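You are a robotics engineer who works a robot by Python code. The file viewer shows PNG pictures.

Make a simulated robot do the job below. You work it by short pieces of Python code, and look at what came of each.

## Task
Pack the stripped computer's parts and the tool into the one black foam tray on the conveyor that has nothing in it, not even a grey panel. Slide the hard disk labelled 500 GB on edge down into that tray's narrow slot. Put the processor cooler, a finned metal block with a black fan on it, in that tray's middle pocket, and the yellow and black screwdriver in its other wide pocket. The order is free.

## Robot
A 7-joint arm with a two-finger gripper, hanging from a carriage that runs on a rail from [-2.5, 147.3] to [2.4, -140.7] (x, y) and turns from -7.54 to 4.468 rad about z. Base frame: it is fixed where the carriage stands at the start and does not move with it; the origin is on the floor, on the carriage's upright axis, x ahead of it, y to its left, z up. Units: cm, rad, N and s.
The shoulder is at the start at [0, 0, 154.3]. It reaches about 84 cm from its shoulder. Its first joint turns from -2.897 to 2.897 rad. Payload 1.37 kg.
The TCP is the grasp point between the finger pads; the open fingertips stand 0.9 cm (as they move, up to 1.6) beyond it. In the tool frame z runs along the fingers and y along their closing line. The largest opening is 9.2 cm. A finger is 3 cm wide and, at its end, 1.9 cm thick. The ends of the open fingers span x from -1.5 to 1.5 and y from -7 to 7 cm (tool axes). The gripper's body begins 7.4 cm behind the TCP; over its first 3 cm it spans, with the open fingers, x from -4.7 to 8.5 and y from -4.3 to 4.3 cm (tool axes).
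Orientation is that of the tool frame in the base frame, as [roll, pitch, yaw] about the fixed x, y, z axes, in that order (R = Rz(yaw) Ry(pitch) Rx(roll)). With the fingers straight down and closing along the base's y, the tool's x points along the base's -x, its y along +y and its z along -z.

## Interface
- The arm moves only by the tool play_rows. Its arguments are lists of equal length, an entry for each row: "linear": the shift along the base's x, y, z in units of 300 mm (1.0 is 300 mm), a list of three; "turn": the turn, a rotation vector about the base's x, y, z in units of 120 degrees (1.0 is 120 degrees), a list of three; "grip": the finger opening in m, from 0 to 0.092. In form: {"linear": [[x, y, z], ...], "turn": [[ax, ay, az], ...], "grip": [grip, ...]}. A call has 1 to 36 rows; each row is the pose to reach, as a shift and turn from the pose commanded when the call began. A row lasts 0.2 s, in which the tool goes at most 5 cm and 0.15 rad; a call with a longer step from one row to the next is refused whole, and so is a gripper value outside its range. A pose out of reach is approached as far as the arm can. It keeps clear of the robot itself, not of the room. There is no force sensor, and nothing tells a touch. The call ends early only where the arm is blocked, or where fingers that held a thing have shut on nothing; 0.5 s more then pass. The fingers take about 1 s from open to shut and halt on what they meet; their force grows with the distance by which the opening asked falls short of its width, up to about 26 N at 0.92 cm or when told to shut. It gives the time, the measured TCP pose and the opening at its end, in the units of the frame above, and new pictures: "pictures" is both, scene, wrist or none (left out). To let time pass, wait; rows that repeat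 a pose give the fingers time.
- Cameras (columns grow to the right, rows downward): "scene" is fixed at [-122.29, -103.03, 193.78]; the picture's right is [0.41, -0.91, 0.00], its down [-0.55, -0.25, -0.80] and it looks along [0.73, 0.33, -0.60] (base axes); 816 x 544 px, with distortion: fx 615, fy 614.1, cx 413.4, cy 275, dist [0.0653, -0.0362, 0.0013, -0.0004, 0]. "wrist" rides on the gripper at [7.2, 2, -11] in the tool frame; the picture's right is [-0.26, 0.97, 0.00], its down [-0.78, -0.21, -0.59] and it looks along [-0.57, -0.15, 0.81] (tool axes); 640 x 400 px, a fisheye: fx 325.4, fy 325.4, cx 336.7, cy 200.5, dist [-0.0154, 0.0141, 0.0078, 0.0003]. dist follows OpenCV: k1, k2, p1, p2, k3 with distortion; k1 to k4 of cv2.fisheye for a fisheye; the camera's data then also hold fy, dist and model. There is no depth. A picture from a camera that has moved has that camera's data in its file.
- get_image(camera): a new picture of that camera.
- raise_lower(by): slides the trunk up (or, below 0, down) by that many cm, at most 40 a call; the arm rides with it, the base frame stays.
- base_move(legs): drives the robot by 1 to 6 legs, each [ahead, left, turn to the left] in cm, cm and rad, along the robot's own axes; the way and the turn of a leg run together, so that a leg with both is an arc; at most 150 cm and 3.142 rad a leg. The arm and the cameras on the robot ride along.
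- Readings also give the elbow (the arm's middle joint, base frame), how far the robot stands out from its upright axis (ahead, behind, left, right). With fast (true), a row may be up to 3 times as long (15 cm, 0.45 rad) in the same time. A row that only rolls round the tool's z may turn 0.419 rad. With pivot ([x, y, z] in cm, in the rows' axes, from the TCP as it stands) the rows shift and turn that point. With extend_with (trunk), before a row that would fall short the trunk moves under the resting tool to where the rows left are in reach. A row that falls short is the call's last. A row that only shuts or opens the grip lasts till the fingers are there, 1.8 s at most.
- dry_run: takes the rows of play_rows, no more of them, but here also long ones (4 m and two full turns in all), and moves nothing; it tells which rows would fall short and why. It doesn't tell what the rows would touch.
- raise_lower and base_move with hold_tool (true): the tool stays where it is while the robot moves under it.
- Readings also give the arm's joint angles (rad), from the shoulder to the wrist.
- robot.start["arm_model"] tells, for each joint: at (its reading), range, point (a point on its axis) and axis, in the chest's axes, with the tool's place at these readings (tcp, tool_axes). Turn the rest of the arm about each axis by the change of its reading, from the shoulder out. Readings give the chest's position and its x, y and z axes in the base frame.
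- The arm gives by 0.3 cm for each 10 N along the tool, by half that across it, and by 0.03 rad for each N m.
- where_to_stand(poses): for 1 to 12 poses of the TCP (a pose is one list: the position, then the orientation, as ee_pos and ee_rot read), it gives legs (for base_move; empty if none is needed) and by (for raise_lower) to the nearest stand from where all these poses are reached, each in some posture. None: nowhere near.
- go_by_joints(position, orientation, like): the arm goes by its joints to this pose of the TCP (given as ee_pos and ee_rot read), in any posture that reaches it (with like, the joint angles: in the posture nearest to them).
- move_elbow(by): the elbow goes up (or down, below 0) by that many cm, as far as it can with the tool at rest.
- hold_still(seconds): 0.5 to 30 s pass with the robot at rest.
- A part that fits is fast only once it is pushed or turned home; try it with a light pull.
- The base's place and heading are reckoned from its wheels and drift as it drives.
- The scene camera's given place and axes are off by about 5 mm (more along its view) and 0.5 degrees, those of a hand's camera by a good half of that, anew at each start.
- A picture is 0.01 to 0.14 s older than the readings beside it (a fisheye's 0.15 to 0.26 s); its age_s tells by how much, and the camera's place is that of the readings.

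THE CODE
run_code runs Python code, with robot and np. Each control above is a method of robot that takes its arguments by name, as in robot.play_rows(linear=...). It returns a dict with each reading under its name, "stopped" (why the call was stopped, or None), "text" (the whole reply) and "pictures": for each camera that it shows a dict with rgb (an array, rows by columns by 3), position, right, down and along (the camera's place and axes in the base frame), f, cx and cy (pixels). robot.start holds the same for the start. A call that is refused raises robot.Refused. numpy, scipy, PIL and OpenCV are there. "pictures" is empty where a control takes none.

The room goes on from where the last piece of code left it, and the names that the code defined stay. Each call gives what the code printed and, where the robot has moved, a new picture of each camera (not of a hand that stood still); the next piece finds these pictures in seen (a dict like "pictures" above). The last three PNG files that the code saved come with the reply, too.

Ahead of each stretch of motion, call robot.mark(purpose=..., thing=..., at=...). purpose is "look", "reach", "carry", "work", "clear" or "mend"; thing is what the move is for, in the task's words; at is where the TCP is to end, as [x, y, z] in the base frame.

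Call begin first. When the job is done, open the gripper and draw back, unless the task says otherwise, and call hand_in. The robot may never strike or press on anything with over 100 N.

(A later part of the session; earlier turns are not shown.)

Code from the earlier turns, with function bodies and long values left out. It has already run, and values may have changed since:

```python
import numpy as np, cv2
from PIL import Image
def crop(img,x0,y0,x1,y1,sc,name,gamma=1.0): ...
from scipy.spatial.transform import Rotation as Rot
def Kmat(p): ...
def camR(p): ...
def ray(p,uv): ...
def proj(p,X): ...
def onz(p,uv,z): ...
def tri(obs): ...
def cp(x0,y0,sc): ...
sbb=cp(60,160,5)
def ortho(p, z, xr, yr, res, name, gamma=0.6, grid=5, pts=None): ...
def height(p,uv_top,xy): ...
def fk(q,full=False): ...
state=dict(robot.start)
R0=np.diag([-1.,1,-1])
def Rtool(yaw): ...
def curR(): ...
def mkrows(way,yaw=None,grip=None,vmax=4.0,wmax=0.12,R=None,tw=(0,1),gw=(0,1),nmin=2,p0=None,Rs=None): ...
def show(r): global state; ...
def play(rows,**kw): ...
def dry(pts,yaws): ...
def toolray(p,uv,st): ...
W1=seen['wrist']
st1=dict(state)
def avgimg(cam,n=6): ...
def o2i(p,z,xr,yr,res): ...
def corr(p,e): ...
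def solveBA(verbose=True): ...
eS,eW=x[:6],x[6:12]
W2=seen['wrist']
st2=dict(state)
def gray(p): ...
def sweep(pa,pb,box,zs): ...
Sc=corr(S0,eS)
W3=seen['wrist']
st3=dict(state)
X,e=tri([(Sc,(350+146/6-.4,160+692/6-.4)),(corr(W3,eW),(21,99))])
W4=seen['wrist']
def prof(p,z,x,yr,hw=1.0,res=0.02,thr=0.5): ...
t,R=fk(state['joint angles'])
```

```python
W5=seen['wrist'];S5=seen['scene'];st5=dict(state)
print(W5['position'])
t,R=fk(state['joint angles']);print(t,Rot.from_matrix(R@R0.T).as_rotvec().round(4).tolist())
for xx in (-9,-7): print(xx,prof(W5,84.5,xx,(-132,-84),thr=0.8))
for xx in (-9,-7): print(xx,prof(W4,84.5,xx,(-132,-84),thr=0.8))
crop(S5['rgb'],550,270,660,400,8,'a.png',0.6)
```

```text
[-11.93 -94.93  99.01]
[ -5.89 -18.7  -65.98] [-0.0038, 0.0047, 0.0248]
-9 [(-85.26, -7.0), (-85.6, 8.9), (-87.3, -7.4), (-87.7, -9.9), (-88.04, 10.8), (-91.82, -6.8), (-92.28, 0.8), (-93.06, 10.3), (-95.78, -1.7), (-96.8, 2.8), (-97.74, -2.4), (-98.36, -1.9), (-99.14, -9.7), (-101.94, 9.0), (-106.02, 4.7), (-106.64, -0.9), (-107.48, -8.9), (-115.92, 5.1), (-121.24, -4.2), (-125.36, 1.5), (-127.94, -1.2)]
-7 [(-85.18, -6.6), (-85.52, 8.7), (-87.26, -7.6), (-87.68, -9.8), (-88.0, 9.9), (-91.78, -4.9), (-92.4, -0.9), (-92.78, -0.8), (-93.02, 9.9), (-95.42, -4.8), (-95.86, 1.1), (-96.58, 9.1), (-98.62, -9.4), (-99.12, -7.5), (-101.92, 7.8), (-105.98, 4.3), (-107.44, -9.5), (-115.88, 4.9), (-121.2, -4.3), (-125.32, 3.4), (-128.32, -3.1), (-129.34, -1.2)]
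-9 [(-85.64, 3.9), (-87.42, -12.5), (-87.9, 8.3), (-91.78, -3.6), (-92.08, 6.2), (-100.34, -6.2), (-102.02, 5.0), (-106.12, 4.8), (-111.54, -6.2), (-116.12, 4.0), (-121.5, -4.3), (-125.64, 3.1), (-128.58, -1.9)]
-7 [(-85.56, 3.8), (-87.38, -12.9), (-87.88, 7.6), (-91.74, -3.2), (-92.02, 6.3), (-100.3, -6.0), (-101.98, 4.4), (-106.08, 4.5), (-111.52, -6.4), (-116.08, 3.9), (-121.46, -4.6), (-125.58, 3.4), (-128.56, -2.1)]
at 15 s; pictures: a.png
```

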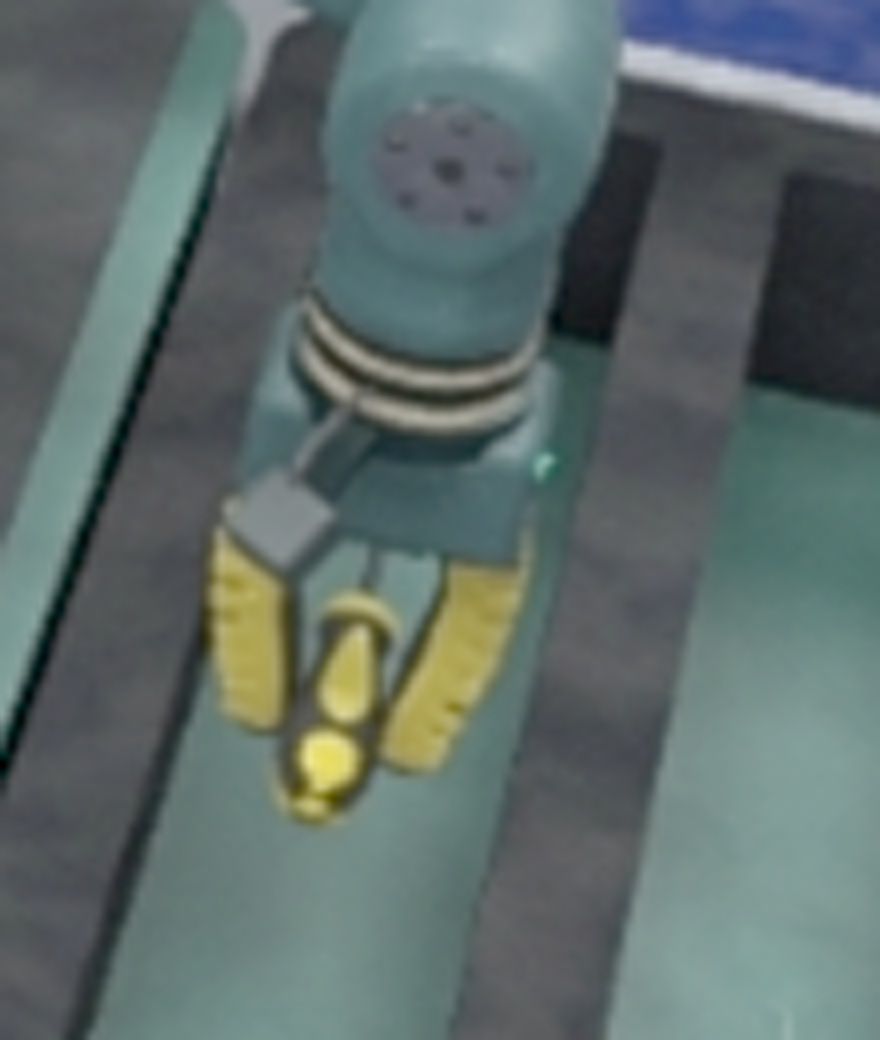

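```python
robot.mark(purpose="carry",thing="yellow and black screwdriver",at=[-4.7,-96.85,76.75])
rows=mkrows([(-4.67,-96.86,84),(-4.67,-96.86,76.75)],vmax=2.8)
print(robot.dry_run(**rows)['text'])
r=play(rows,pictures='both');P=r['pictures']
Image.fromarray(P['wrist']['rgb']).save('a.png')
if r['stopped'] is None and abs(r['ee_pos'][2]-76.75)<0.5:
    robot.mark(purpose="clear",thing="yellow and black screwdriver",at=[-4.7,-96.85,90])
    r=play(dict(linear=[[0,0,0]],turn=[[0,0,0]],grip=[0.039]))
```

```text
every row is in reach
{'stopped': None, 'clock': 17.1, 'ee_pos': [-4.87, -96.96, 76.72], 'ee_rot': [-3.142, -0.004, -3.123], 'opening': 1.8, 'joint angles': [1.562, -0.009, -0.138, 0.913, -0.003, -0.766, -1.585], 'elbow': [1.48, -78.79, 122.43], 'robot x, y, heading': [1.42, -78.25, -0.009], 'chest position': [1.29, -78.15, 154.07]}
{'stopped': None, 'clock': 17.6, 'ee_pos': [-4.87, -96.97, 76.72], 'ee_rot': [-3.142, -0.004, -3.123], 'opening': 3.95, 'joint angles': [1.562, -0.009, -0.138, 0.913, -0.003, -0.766, -1.585], 'elbow': [1.48, -78.79, 122.43], 'robot x, y, heading': [1.42, -78.25, -0.009], 'chest position': [1.29, -78.15, 154.07]}
at 18 s; pictures: scene, wrist, a.png
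```

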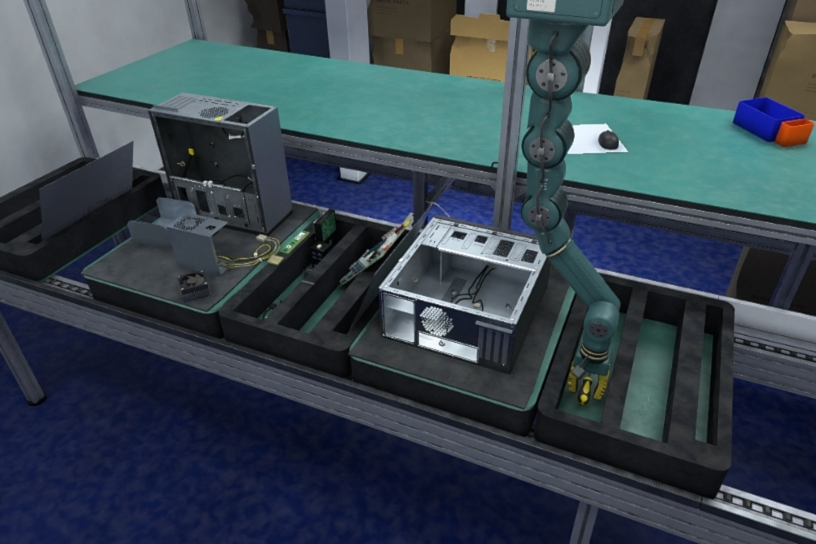

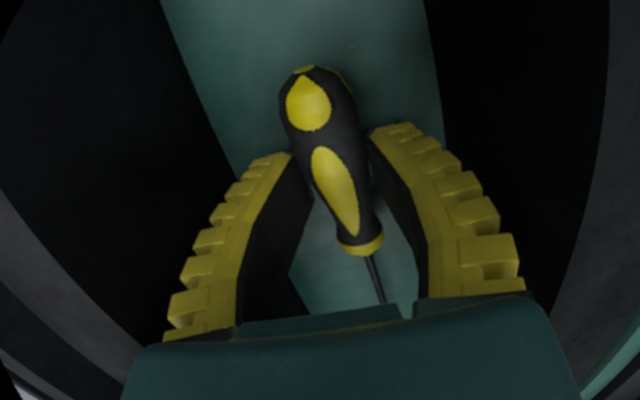

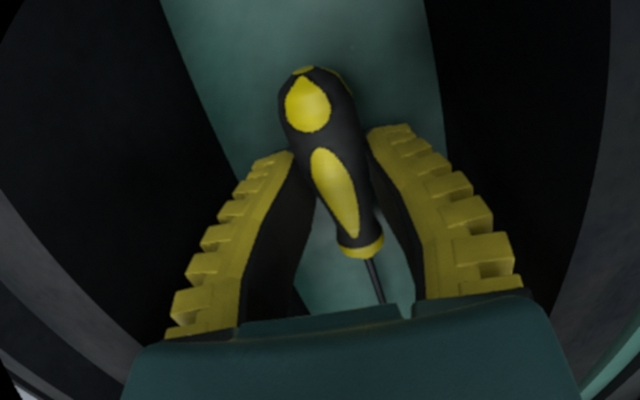

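```python
p=robot.get_image(camera='wrist');W6=p['pictures']['wrist'];print(p['text'],W6['age_s'])
crop(W6['rgb'],230,50,450,280,4.5,'a.png',0.5)
crop(W5['rgb'],230,50,450,280,4.5,'b.png',0.5)
for nm,p,st,uvs in [('6.5',W1,st1,[(252,164),(414,125)]),('5.65',W2,st2,[(264,159),(402,128)]),('3.95',W6,state,[(293,153),(366,138)])]:
    print(nm,[ (lambda o,d:(o+d*(1.5-o[0])/d[0])[1:].round(2).tolist())(*toolray(p,uv,st)) for uv in uvs])
```

```text
taken 0.238
6.5 [[-3.55, 1.35], [3.68, 1.27]]
5.65 [[-2.81, 1.19], [3.23, 0.97]]
3.95 [[-1.48, 0.97], [1.61, 0.72]]
at 18 s; pictures: a.png, b.png
```

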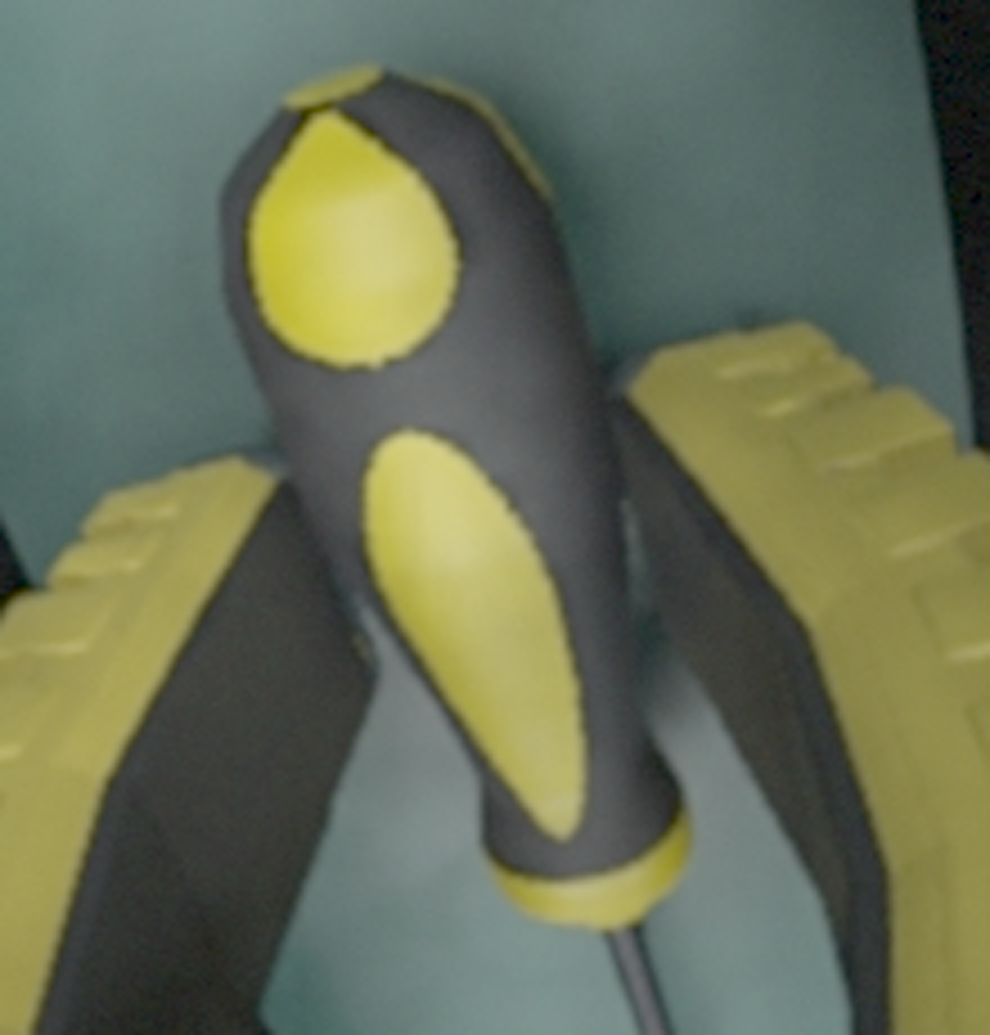

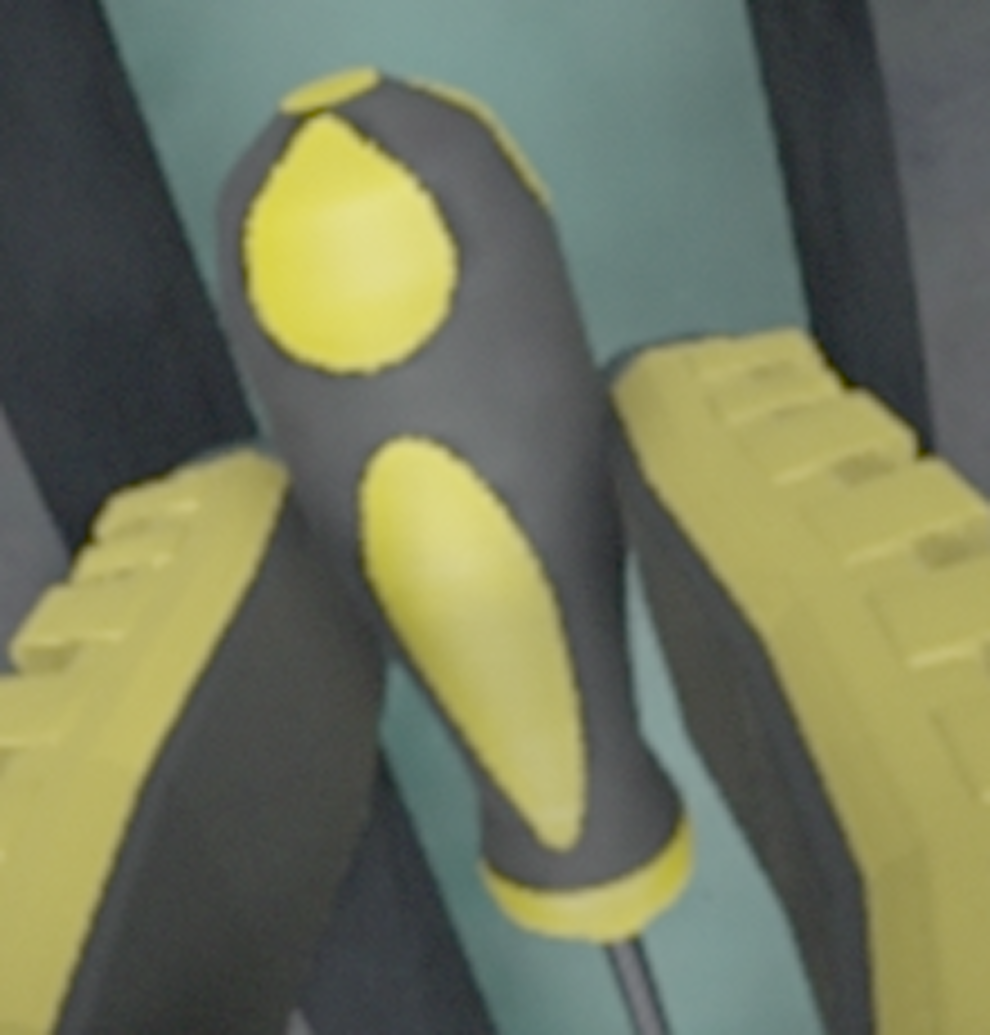

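```python
b1=onz(Sc,sbb(622,712),84.4);t1=height(Sc,sbb(608,655),b1[:2]);b2=onz(Sc,sbb(755,675),84.4);print(b1,t1,b2)
cs=np.array([onz(Sc,sbb(*uv),t1[2]) for uv in [(608,655),(738,620),(712,552),(588,583)]]);print(cs,cs.mean(0))
b=onz(Sc,sbb(803,575),84.4);print('psu',b,height(Sc,sbb(752,383),b[:2]))
rows=mkrows([(-4.85,-96.9,84),(-4.85,-96.9,97),(-20,-97,110)],yaw=np.radians(-39),grip=9.2,tw=(0.42,1))
n=len(rows['grip']);zz=np.array(rows['linear'])[:,2]*30+state['ee_pos'][2]
rows['grip']=[float(np.interp(z,[90,106],[0.047,0.092])) for z in zz]
for k,v in (('linear',[0,0,0]),('turn',[0,0,0]),('grip',0.047)): rows[k]=[v]+rows[k]
print(np.c_[np.array(rows['linear'])*30+state['ee_pos'],np.array(rows['turn'])[:,2]*120,np.array(rows['grip'])*100])
d=robot.dry_run(**rows)['text'];print(d)
if d.startswith('every'):
    robot.mark(purpose="clear",thing="yellow and black screwdriver",at=[-20,-97,110])
    r=play(rows)
```

```text
[-25.74  12.02  84.4 ] [-25.65  11.94  88.42] [-20.05   7.48  84.4 ]
[[-25.65  11.94  88.42]
 [-20.18   7.57  88.42]
 [-15.61  13.2   88.42]
 [-20.87  17.57  88.42]] [-20.58  12.57  88.42]
psu [-11.21  11.19  84.4 ] [-11.41  11.38  98.09]
[[ -4.87 -96.97  76.72   0.     4.7 ]
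 [ -4.87 -96.96  77.26  -0.     4.7 ]
 [ -4.86 -96.95  78.89  -0.     4.7 ]
 [ -4.86 -96.93  81.59  -0.     4.7 ]
 [ -4.85 -96.91  84.84  -0.     4.7 ]
 [ -4.85 -96.9   88.09  -0.     4.7 ]
 [ -4.91 -96.9   91.34  -0.     5.08]
 [ -5.92 -96.91  94.41  -0.74   5.94]
 [ -7.59 -96.92  97.2   -3.99   6.73]
 [ -9.57 -96.93  99.78  -9.18   7.45]
 [-11.72 -96.95 102.21 -15.58   8.13]
 [-14.   -96.96 104.53 -22.45   8.79]
 [-16.35 -96.98 106.76 -29.06   9.2 ]
 [-18.37 -96.99 108.58 -34.69   9.2 ]
 [-19.59 -97.   109.65 -38.6    9.2 ]
 [-20.   -97.   110.   -40.07   9.2 ]]
every row is in reach
{'stopped': None, 'clock': 21.5, 'ee_pos': [-20.11, -97.11, 110.07], 'ee_rot': [-3.137, 0.01, 2.457], 'opening': 9.19, 'joint angles': [2.201, -0.353, 0.45, 1.876, 0.009, -1.97, -1.52], 'elbow': [1.28, -77.62, 124.48], 'robot x, y, heading': [1.41, -78.25, -0.009], 'chest position': [1.29, -78.15, 154.07]}
at 22 s; pictures: scene, wrist
```

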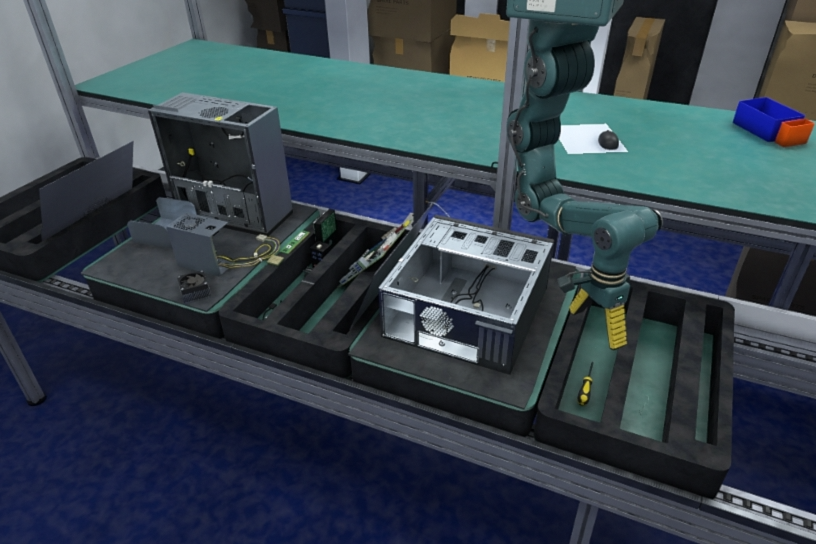

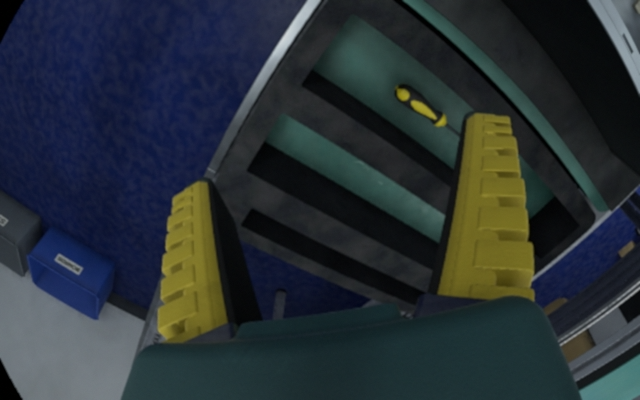

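```python
W7=seen['wrist'];st7=dict(state)
robot.mark(purpose="reach",thing="processor cooler",at=[-20.6,12.5,86.6])
r=show(robot.base_move(legs=[[-2.8,109.6,0]]))
```

```text
{'stopped': None, 'clock': 27.2, 'ee_pos': [-21.39, 13.27, 109.95], 'ee_rot': [-3.138, 0.007, 2.477], 'opening': 9.19, 'joint angles': [2.199, -0.353, 0.45, 1.878, 0.007, -1.97, -1.52], 'elbow': [-0.14, 32.98, 123.97], 'robot x, y, heading': [-0.67, 32.45, 0.011], 'chest position': [-0.5, 32.56, 154.03]}
at 27 s; pictures: scene, wrist
```

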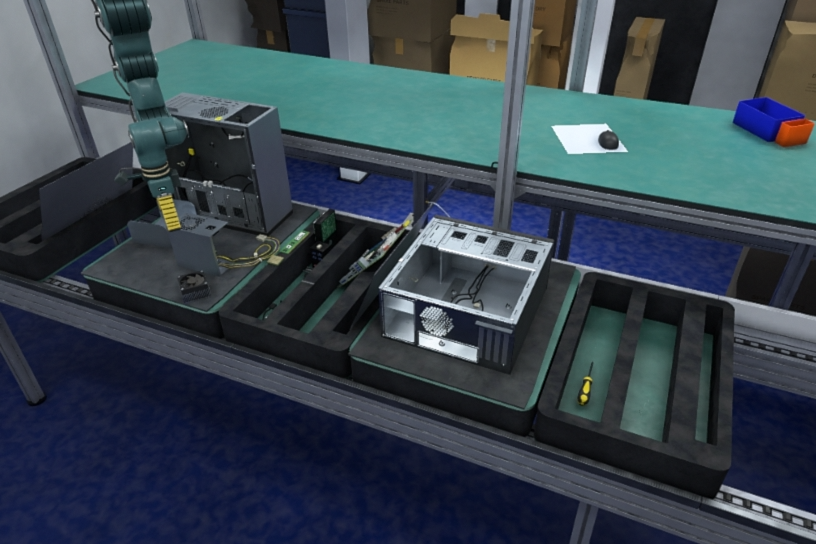

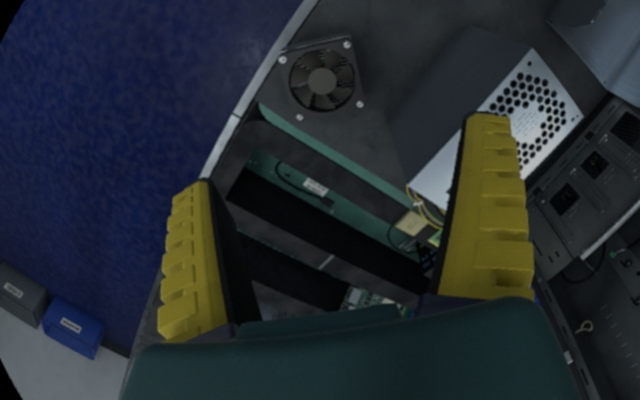

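```python
W8=seen['wrist'];st8=dict(state);print(W8['position'],state['chest axes'])
def blob(p,uv,r=6):
    g=gray(p);u,v=map(int,map(round,uv));a=g[v-r:v+r+1,u-r:u+r+1];w=np.clip(a-(a.max()+np.median(a))/2,0,None)
    yy,xx=np.mgrid[-r:r+1,-r:r+1];return (u+(w*xx).sum()/w.sum(),v+(w*yy).sum()/w.sum())
sc8=[blob(W8,uv) for uv in [(283,60),(347,45),(360,104),(299,118)]]
X=onz(W8,sc8,88.5);print(X,X.mean(0),np.linalg.norm(X-np.roll(X,1,0),axis=1),np.degrees(np.arctan2(*(X-np.roll(X,1,0))[:,1::-1].T)))
print('psu',onz(W8,[(533,48),(583,116),(407,186)],98.1))
print('strip',onz(W8,(326,262),84.5),'cpu',onz(W8,(411,224),85.1))
ortho(W8,88.5,(-28,-12),(4,20),0.02,'a.png',grid=1,gamma=0.5)
crop(W8['rgb'],260,20,390,140,8,'b.png',0.5)
Sa=avgimg('scene',8);crop(Sa['rgb'],168,260,220,308,20,'c.png',0.55)
```

```text
[-25.8   19.24 121.09] [[0.9999, 0.0108, 0.0], [-0.0108, 0.9999, -0.0001], [0.0, 0.0001, 1.0]]
[[-26.31  10.72  88.5 ]
 [-21.99  15.67  88.5 ]
 [-17.01  11.44  88.5 ]
 [-21.29   6.43  88.5 ]] [-21.65  11.07  88.5 ] [6.6  6.58 6.53 6.58] [ 139.53   48.92  -40.41 -130.49]
psu [[-12.23  26.35  98.1 ]
 [ -3.37  26.64  98.1 ]
 [-11.69  10.48  98.1 ]]
strip [ -3.52 -13.65  84.5 ] cpu [ 1.54  0.99 85.1 ]
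at 27 s; pictures: a.png, b.png, c.png
```

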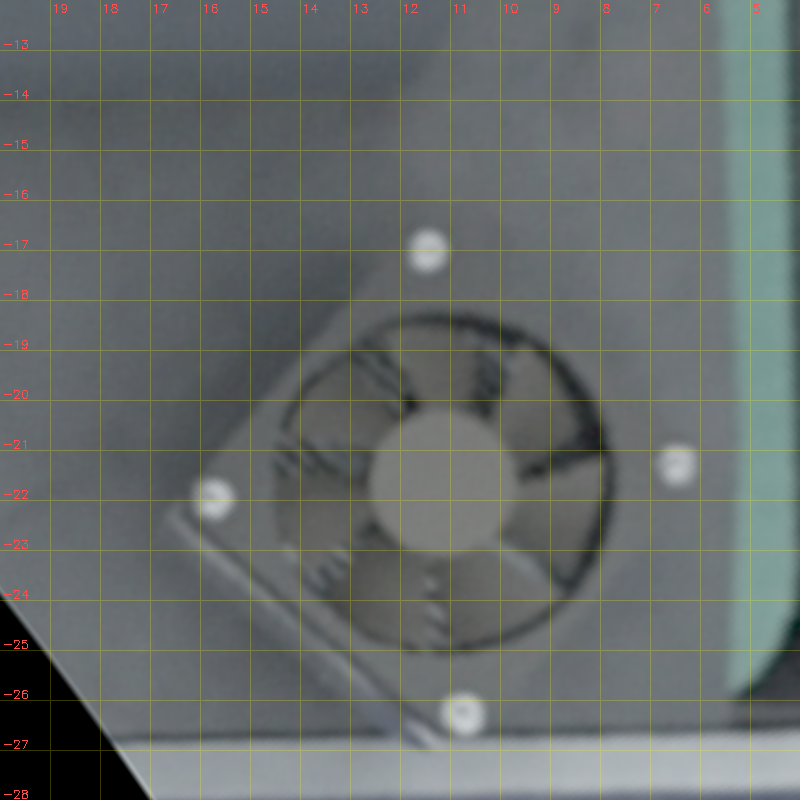

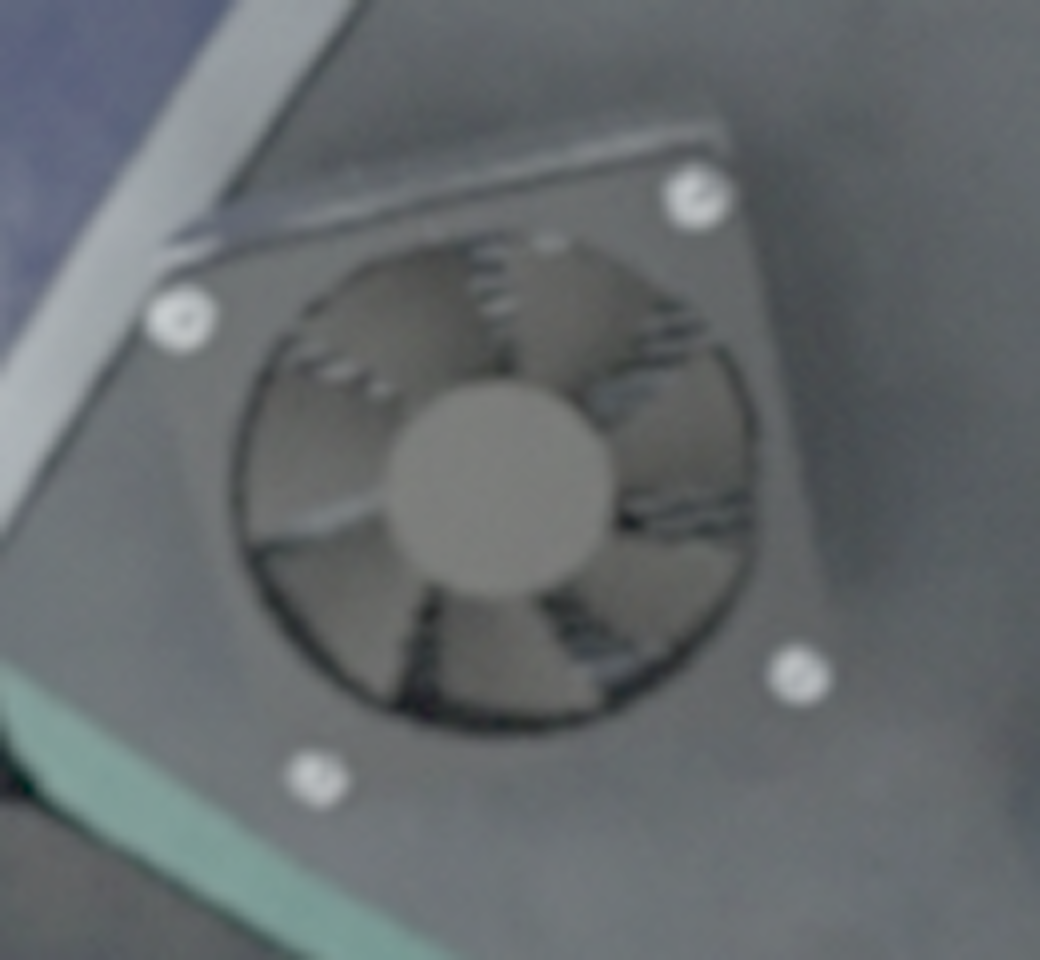

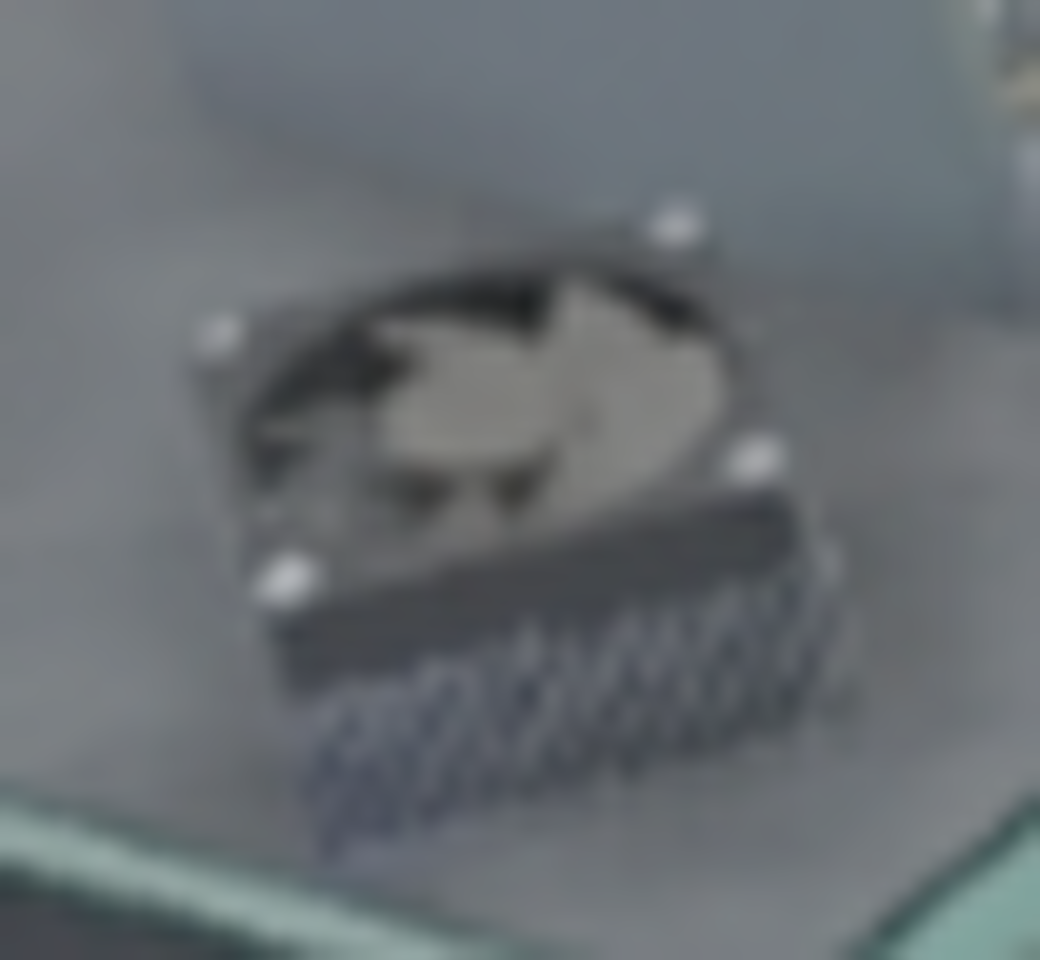

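```python
sq=cp(168,260,20)
scS=[sq(287,578),sq(218,334),sq(675,227),sq(755,461)]
X=onz(Sc,scS,89.5);print(X,X.mean(0),np.linalg.norm(X-np.roll(X,1,0),axis=1))
r=play(mkrows([(-21.8,11.4,101),(-21.8,11.4,93.5)],yaw=np.radians(-40.7),vmax=3.6))
```

```text
[[-25.79  11.27  89.5 ]
 [-21.77  16.03  89.5 ]
 [-17.11  11.92  89.5 ]
 [-21.06   7.24  89.5 ]] [-21.43  11.61  89.5 ] [6.22 6.22 6.21 6.13]
{'stopped': None, 'clock': 29.1, 'ee_pos': [-21.83, 11.54, 93.48], 'ee_rot': [3.14, -0.004, 2.433], 'opening': 9.19, 'joint angles': [2.168, -0.18, 0.197, 1.422, -0.003, -1.442, -1.449], 'elbow': [-1.07, 31.73, 122.84], 'robot x, y, heading': [-0.67, 32.47, 0.011], 'chest position': [-0.49, 32.58, 154.03]}
at 29 s; pictures: scene, wrist
```

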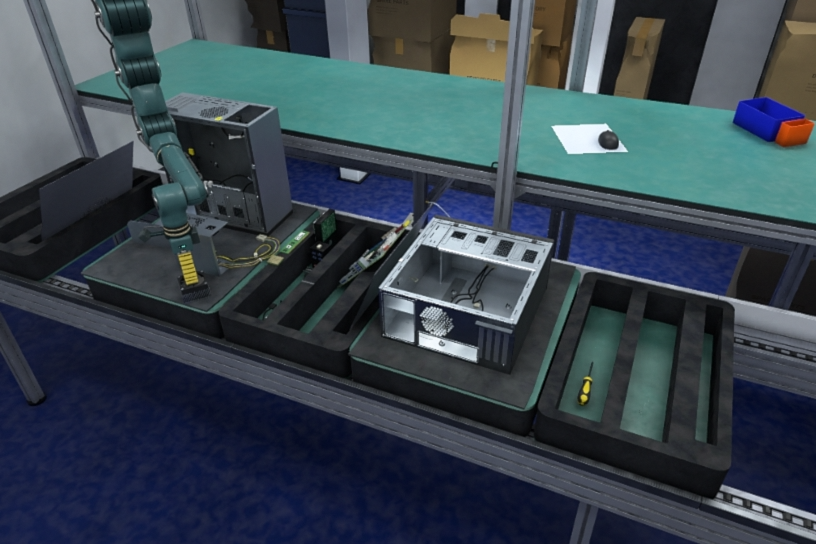

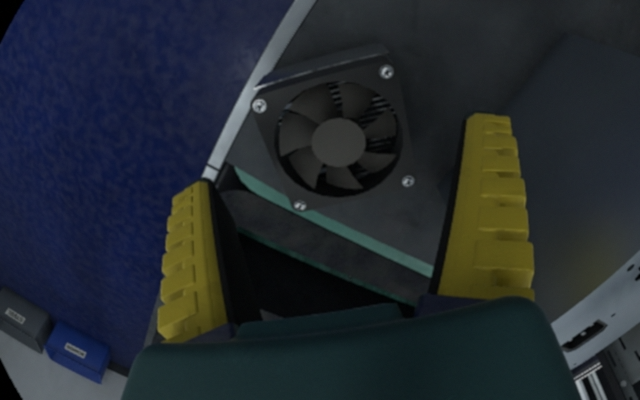

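```python
W9=seen['wrist'];st9=dict(state)
sc9=[blob(W9,uv,10) for uv in [(259,105),(387,72),(408,181),(300,205)]];sc9[3]=(299.7,205.3);sc9[0]=(259.3,105.3);print(sc9)
X=np.array([tri([(W8,a),(W9,b)])[0] for a,b in zip(sc8,sc9)]);print(X,X.mean(0),np.linalg.norm(X-np.roll(X,1,0),axis=1))
for z in (89.6,89.9,90.2):
    A=onz(W8,sc8,z);B=onz(W9,sc9,z);print(z,np.linalg.norm(A-np.roll(A,1,0),axis=1).mean().round(3),np.linalg.norm(B-np.roll(B,1,0),axis=1).mean().round(3),A.mean(0),B.mean(0),np.degrees(np.arctan2(*(B-np.roll(B,1,0))[:,1::-1].T)))
W9a=avgimg('wrist',5)
crop(W9a['rgb'],230,20,440,240,5,'a.png',0.45)
print('mat',sweep(W8,W9,(330,142,350,156),np.arange(80,90,.05)),sweep(W8,W9,(262,108,282,124),np.arange(80,90,.05)))
```

```text
[(259.3, 105.3), (np.float64(384.9404060248854), np.float64(71.57269155206286)), (np.float64(405.38159675236807), np.float64(181.41610284167794)), (299.7, 205.3)]
[[-26.31  10.49  87.65]
 [-22.05  15.87  88.99]
 [-17.09  11.58  88.86]
 [-21.26   6.54  88.7 ]] [-21.68  11.12  88.55] [6.5  6.99 6.56 6.54]
89.6 6.349 6.261 [-21.79  11.34  89.6 ] [-21.86  11.63  89.6 ] [ 139.41   49.48  -41.34 -130.26]
89.9 6.288 6.135 [-21.83  11.42  89.9 ] [-21.94  11.75  89.9 ] [ 139.41   49.48  -41.34 -130.26]
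90.2 6.228 6.01 [-21.87  11.49  90.2 ] [-22.03  11.87  90.2 ] [ 139.41   49.48  -41.34 -130.26]
mat (np.float64(83.3), np.float64(0.995), array([-13.74,   3.78,  83.3 ])) (np.float64(82.85), np.float64(0.979), array([-23.42,   2.34,  82.85]))
at 29 s; pictures: a.png
```

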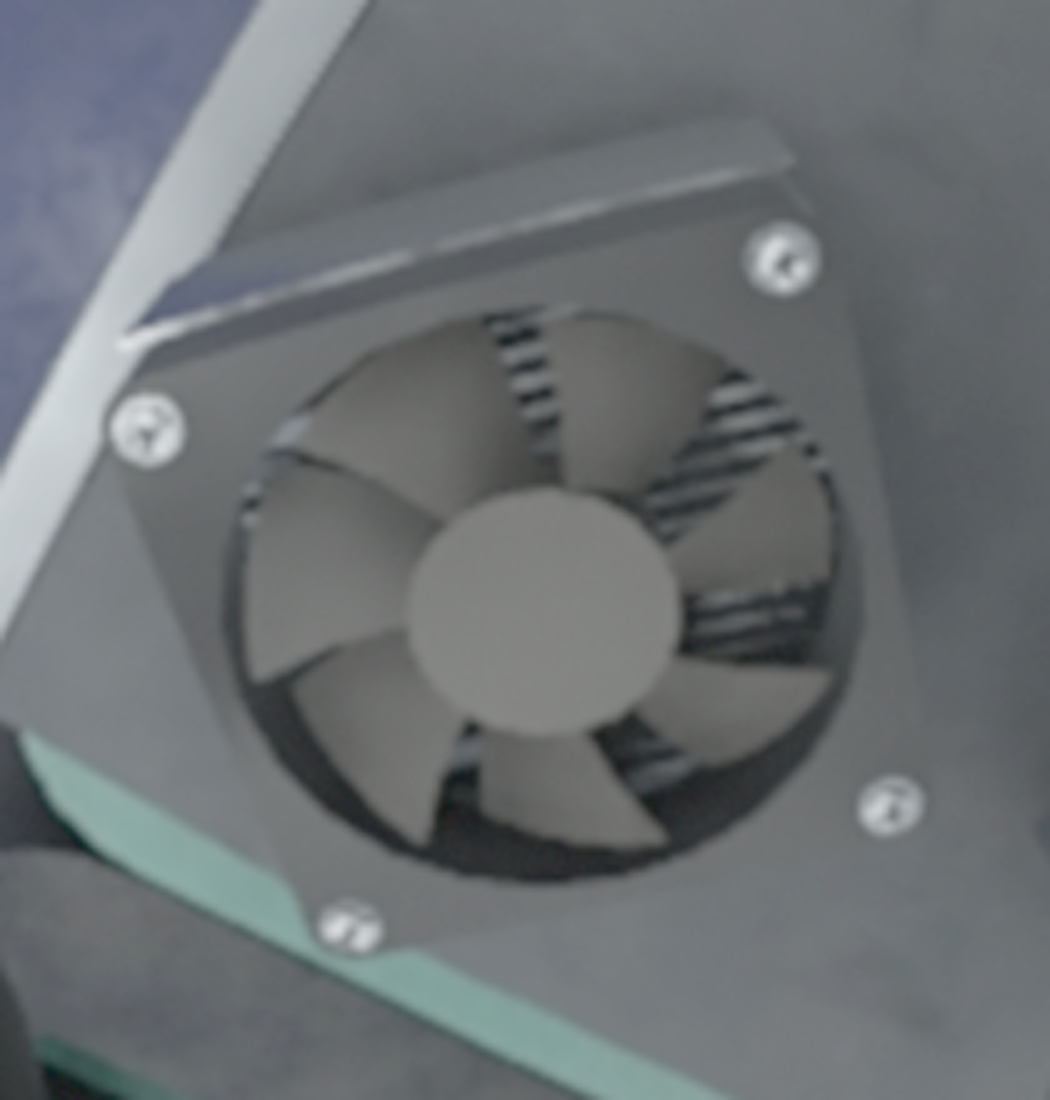

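```python
w9=cp(230,20,5)
sc9=[w9(148,430),w9(783,259),w9(890,806),w9(351,928)]
w8=cp(260,20,8);sc8=[w8(182,318),w8(697,197),w8(799,676),w8(318,777)]
for z in (88.8,89.1,89.4,89.7):
    A=onz(W8,sc8,z);B=onz(W9,sc9,z);print(z,np.linalg.norm(A-np.roll(A,1,0),axis=1).mean().round(3),np.linalg.norm(B-np.roll(B,1,0),axis=1).mean().round(3),A.mean(0),B.mean(0),np.degrees(np.arctan2(*(B-np.roll(B,1,0))[:,1::-1].T)))
Rt=curR();tc=np.array(state['ee_pos'])
tl=lambda X:(np.array(X)-tc)@Rt
print('screws',tl(onz(W9,sc9,89.7)))
print('fan corners',tl(onz(W9,[w9(823,195),w9(925,835),w9(322,973),w9(120,492),w9(140,372)],89.5)))
print('sink top',tl(onz(W9,[w9(795,160),w9(118,346)],88.0)))
for z in (83.5,84,84.5,85):print('sink foot',z,tl(onz(W9,[w9(752,115),w9(290,228)],z)))
b=onz(Sc,sq(325,865),84.3);print(b,height(Sc,sq(262,622),b[:2]+np.array([.25,-.2])))
for n,p,st in (('8',W8,st8),('9',W9,st9)):
    t,R=fk(st['joint angles']);Cx=np.array(st['chest axes']).T;print(Cx@t+st['chest position'],st['ee_pos'])
    for xx in (-20,-14):print(n,xx,prof(p,84.3,xx,(-4,8),thr=1.5))
```

```text
88.8 6.505 6.636 [-21.67  11.18  88.8 ] [-21.61  11.35  88.8 ] [ 139.58   49.55  -40.71 -130.24]
89.1 6.444 6.51 [-21.7   11.25  89.1 ] [-21.69  11.47  89.1 ] [ 139.58   49.55  -40.71 -130.24]
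89.4 6.384 6.384 [-21.74  11.33  89.4 ] [-21.77  11.59  89.4 ] [ 139.58   49.55  -40.71 -130.24]
89.7 6.324 6.258 [-21.78  11.4   89.7 ] [-21.86  11.71  89.7 ] [ 139.58   49.55  -40.71 -130.24]
screws [[ 3.23 -3.04  3.79]
 [ 3.25  3.24  3.8 ]
 [-2.99  3.23  3.77]
 [-3.03 -3.02  3.76]]
fan corners [[ 3.73  3.76  4.  ]
 [-3.62  3.59  3.97]
 [-3.71 -3.65  3.96]
 [ 2.64 -3.63  3.98]
 [ 3.77 -2.97  3.99]]
sink top [[ 3.81  3.74  5.5 ]
 [ 3.79 -3.59  5.49]]
sink foot 83.5 [[ 3.6   3.81 10.  ]
 [ 3.69 -2.32  9.99]]
sink foot 84 [[ 3.68  3.76  9.5 ]
 [ 3.78 -2.22  9.49]]
sink foot 84.5 [[ 3.77  3.72  9.  ]
 [ 3.86 -2.12  8.99]]
sink foot 85 [[ 3.86  3.68  8.5 ]
 [ 3.94 -2.01  8.49]]
[-25.95  11.94  84.3 ] [-25.88  11.89  88.59]
[-21.45  13.23 110.12] [-21.39, 13.27, 109.95]
8 -20 [(7.14, -1.8), (6.3, 2.9), (5.12, 2.4), (4.44, -2.0), (3.42, 2.3), (2.18, -6.2)]
8 -14 [(3.68, 2.4), (2.3, -5.8), (-1.64, 7.1), (-2.74, -1.6), (-3.32, -5.4)]
[-21.8   11.54  93.58] [-21.83, 11.54, 93.48]
9 -20 [(7.78, -3.0), (6.96, -1.7), (5.54, -3.9), (5.18, 7.7), (3.72, 3.3), (3.2, -2.1), (2.64, -7.3), (-1.96, -6.9)]
9 -14 [(3.96, 3.2), (2.76, -7.3), (-1.82, -6.8)]
at 29 s; pictures: none, as the robot has not moved
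```

```python
robot.mark(purpose="reach",thing="processor cooler",at=[-21.85,11.5,87.6])
r=play(mkrows([(-21.85,11.5,87.6)],vmax=2.5))
r=play(dict(linear=[[0,0,0]],turn=[[0,0,0]],grip=[0.0]))
```

```text
{'stopped': None, 'clock': 30.3, 'ee_pos': [-21.85, 11.39, 87.74], 'ee_rot': [-3.141, -0.004, 2.433], 'opening': 9.19, 'joint angles': [2.168, -0.054, 0.093, 1.194, -0.003, -1.232, -1.447], 'elbow': [-2.21, 29.97, 123.02], 'robot x, y, heading': [-0.67, 32.47, 0.011], 'chest position': [-0.5, 32.58, 154.03]}
{'stopped': None, 'clock': 32.1, 'ee_pos': [-21.87, 11.4, 87.76], 'ee_rot': [3.14, -0.004, 2.433], 'opening': 7.58, 'joint angles': [2.168, -0.052, 0.094, 1.192, -0.003, -1.234, -1.449], 'elbow': [-2.21, 29.97, 123.02], 'robot x, y, heading': [-0.67, 32.47, 0.011], 'chest position': [-0.5, 32.58, 154.03]}
at 32 s; pictures: scene, wrist
```

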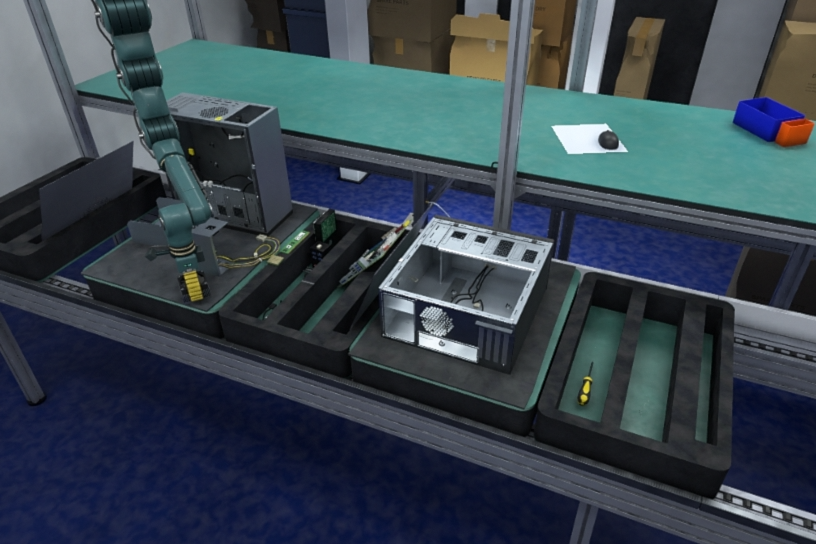

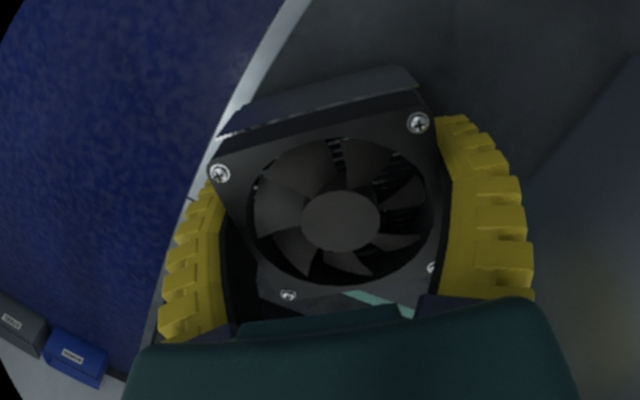

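```python
W10=seen['wrist'];st10=dict(state)
robot.mark(purpose="carry",thing="processor cooler",at=[-7,-111,78])
rows=mkrows([(-21.87,11.4,96),(-21.87,11.4,108),(-9.5,11.4,112)],yaw=-np.pi/2+0.018,tw=(0.35,1),vmax=3.2,wmax=0.12)
d=robot.dry_run(**rows)['text'];print(len(rows['grip']),d)
if d.startswith('every'): r=play(rows)
```

```text
17 every row is in reach
{'stopped': None, 'clock': 36.1, 'ee_pos': [-9.52, 11.42, 112.07], 'ee_rot': [-3.14, 0.001, 1.586], 'opening': 7.58, 'joint angles': [1.714, -0.576, 0.525, 2.058, -0.002, -2.005, -0.148], 'elbow': [0.01, 38.4, 125.12], 'robot x, y, heading': [-0.67, 32.47, 0.011], 'chest position': [-0.49, 32.58, 154.03]}
at 36 s; pictures: scene, wrist
```

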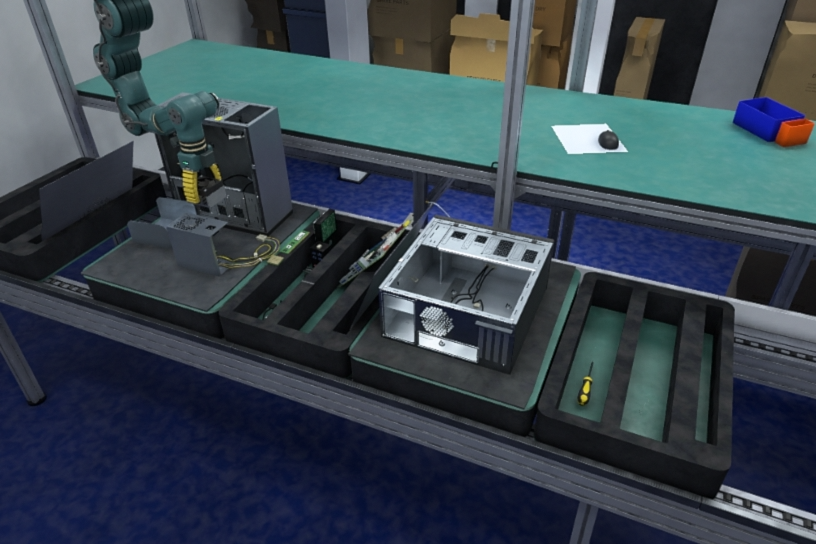

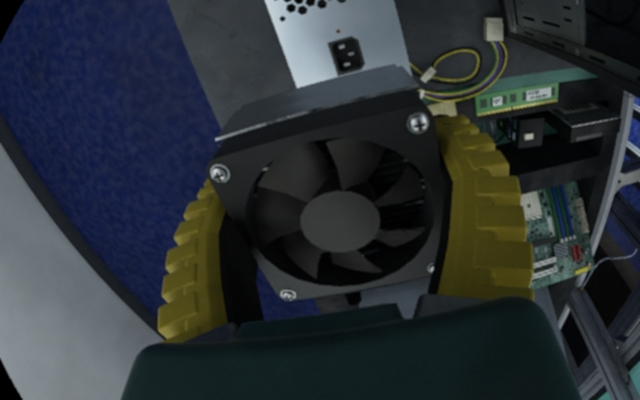

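```python
W11=avgimg('wrist',6);st11=dict(state)
crop(W11['rgb'],490,70,640,170,8,'a.png',0.5)
h=state['robot x, y, heading'][2];dy=-111.1-state['ee_pos'][1];dx=-0.017*dy
r=show(robot.base_move(legs=[[float(dx*np.cos(h)+dy*np.sin(h)),float(-dx*np.sin(h)+dy*np.cos(h)),0]]))
```

```text
{'stopped': None, 'clock': 42.3, 'ee_pos': [-7.14, -110.21, 112.02], 'ee_rot': [-3.139, 0.002, 1.6], 'opening': 7.52, 'joint angles': [1.714, -0.574, 0.525, 2.056, -0.002, -2.005, -0.15], 'elbow': [2.15, -82.77, 125.23], 'robot x, y, heading': [1.43, -88.64, 0.025], 'chest position': [1.55, -88.74, 153.9]}
at 42 s; pictures: scene, wrist, a.png
```

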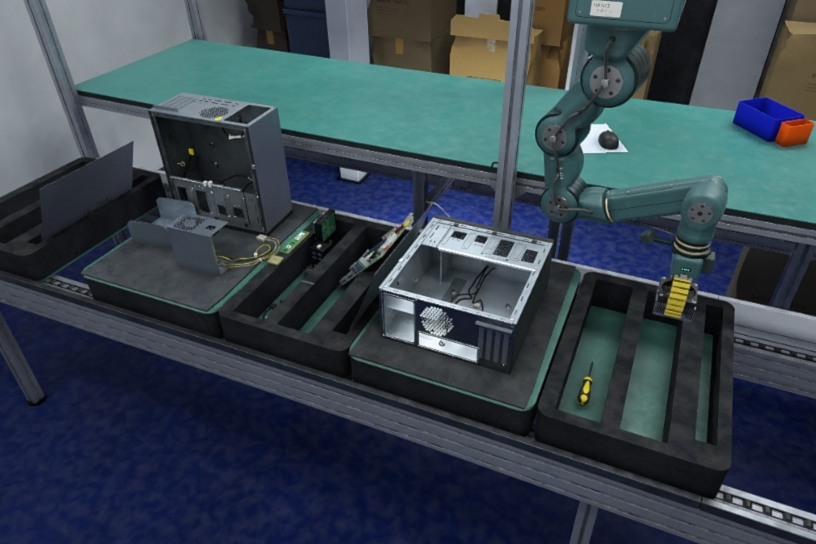

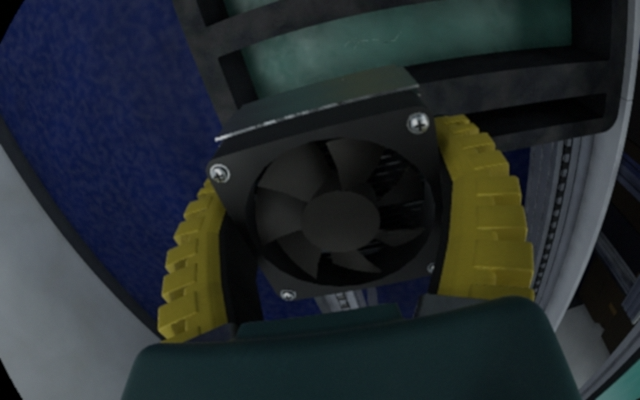

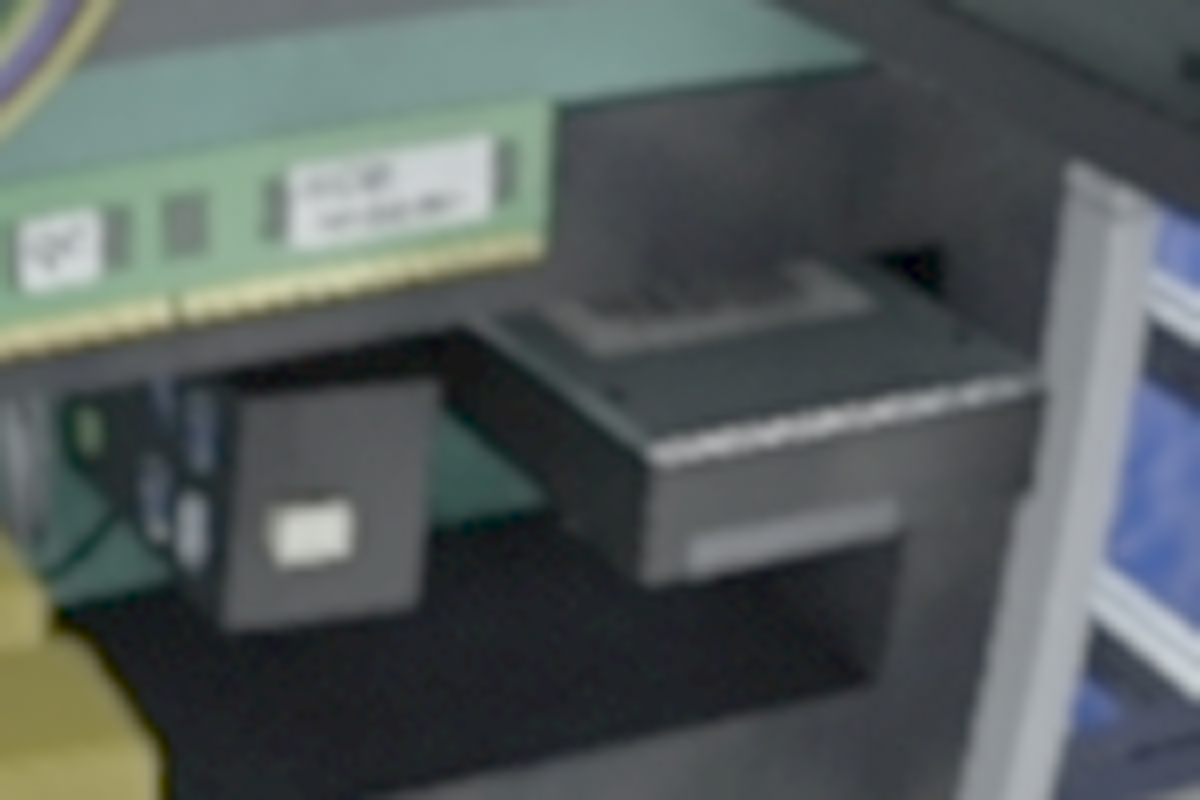

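```python
W12=avgimg('wrist',3);st12=dict(state);S12=seen['scene']
print(W12['position'],state['chest axes'])
ortho(W12,84.45,(-28,38),(-132,-96),0.06,'a.png',grid=2,gamma=0.5)
for xx in (-20,-15,-8,0,8,15,22,28): print(xx,prof(W12,84.45,xx,(-132,-98),thr=1.5))
def face(p,y,xr,zr,res,name,gamma=0.5):
    X,Z=np.meshgrid(np.arange(xr[1],xr[0],-res),np.arange(zr[1],zr[0],-res))
    uv=proj(p,np.c_[X.ravel(),np.full(X.size,y),Z.ravel()]).reshape(X.shape+(2,)).astype(np.float32)
    o=cv2.remap(p['rgb'].astype(np.float32),uv[...,0],uv[...,1],cv2.INTER_CUBIC)
    return o
o=face(W11,-2.5,(18,31),(82,90),0.015,None)
Image.fromarray(np.clip((o-5)*7,0,255).astype(np.uint8)).save('b.png')
```

```text
[  -5.34 -102.9   123.05] [[0.9997, 0.0246, -0.0001], [-0.0246, 0.9997, 0.0001], [0.0001, -0.0001, 1.0]]
-20 [(-98.38, 2.5), (-101.76, 6.4), (-105.98, -5.3), (-112.88, 2.8), (-116.06, 6.2), (-116.58, -7.7), (-118.92, 2.4)]
-15 [(-100.38, 6.7), (-101.74, -2.7), (-105.8, 2.6), (-115.9, 5.3), (-116.42, -7.9), (-118.78, 2.1)]
-8 [(-102.66, 6.4), (-105.66, 4.8), (-115.72, 1.7), (-116.22, -5.3), (-118.56, 1.8)]
0 [(-104.5, 7.7), (-105.52, 4.4), (-115.48, 1.7), (-115.96, -5.1), (-118.28, 1.5), (-119.28, 2.2), (-119.92, 2.0), (-121.0, -2.9), (-122.06, -1.9)]
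8 [(-105.58, 16.8), (-112.78, -5.1), (-115.3, 3.7), (-120.6, -2.5), (-121.32, 2.1), (-121.92, 1.7)]
15 [(-106.02, 17.2), (-112.66, -5.1), (-115.18, 3.9), (-120.52, -7.0), (-124.58, 4.0), (-127.52, -2.3), (-129.24, 1.5), (-131.82, 2.6)]
22 [(-106.16, 14.1), (-112.52, -4.4), (-115.04, 3.8), (-120.38, -6.4), (-124.44, 4.1)]
28 [(-106.1, 5.9), (-114.94, 3.5), (-120.24, -4.2), (-124.36, 3.2), (-127.08, 5.1)]
at 42 s; pictures: a.png, b.png
```

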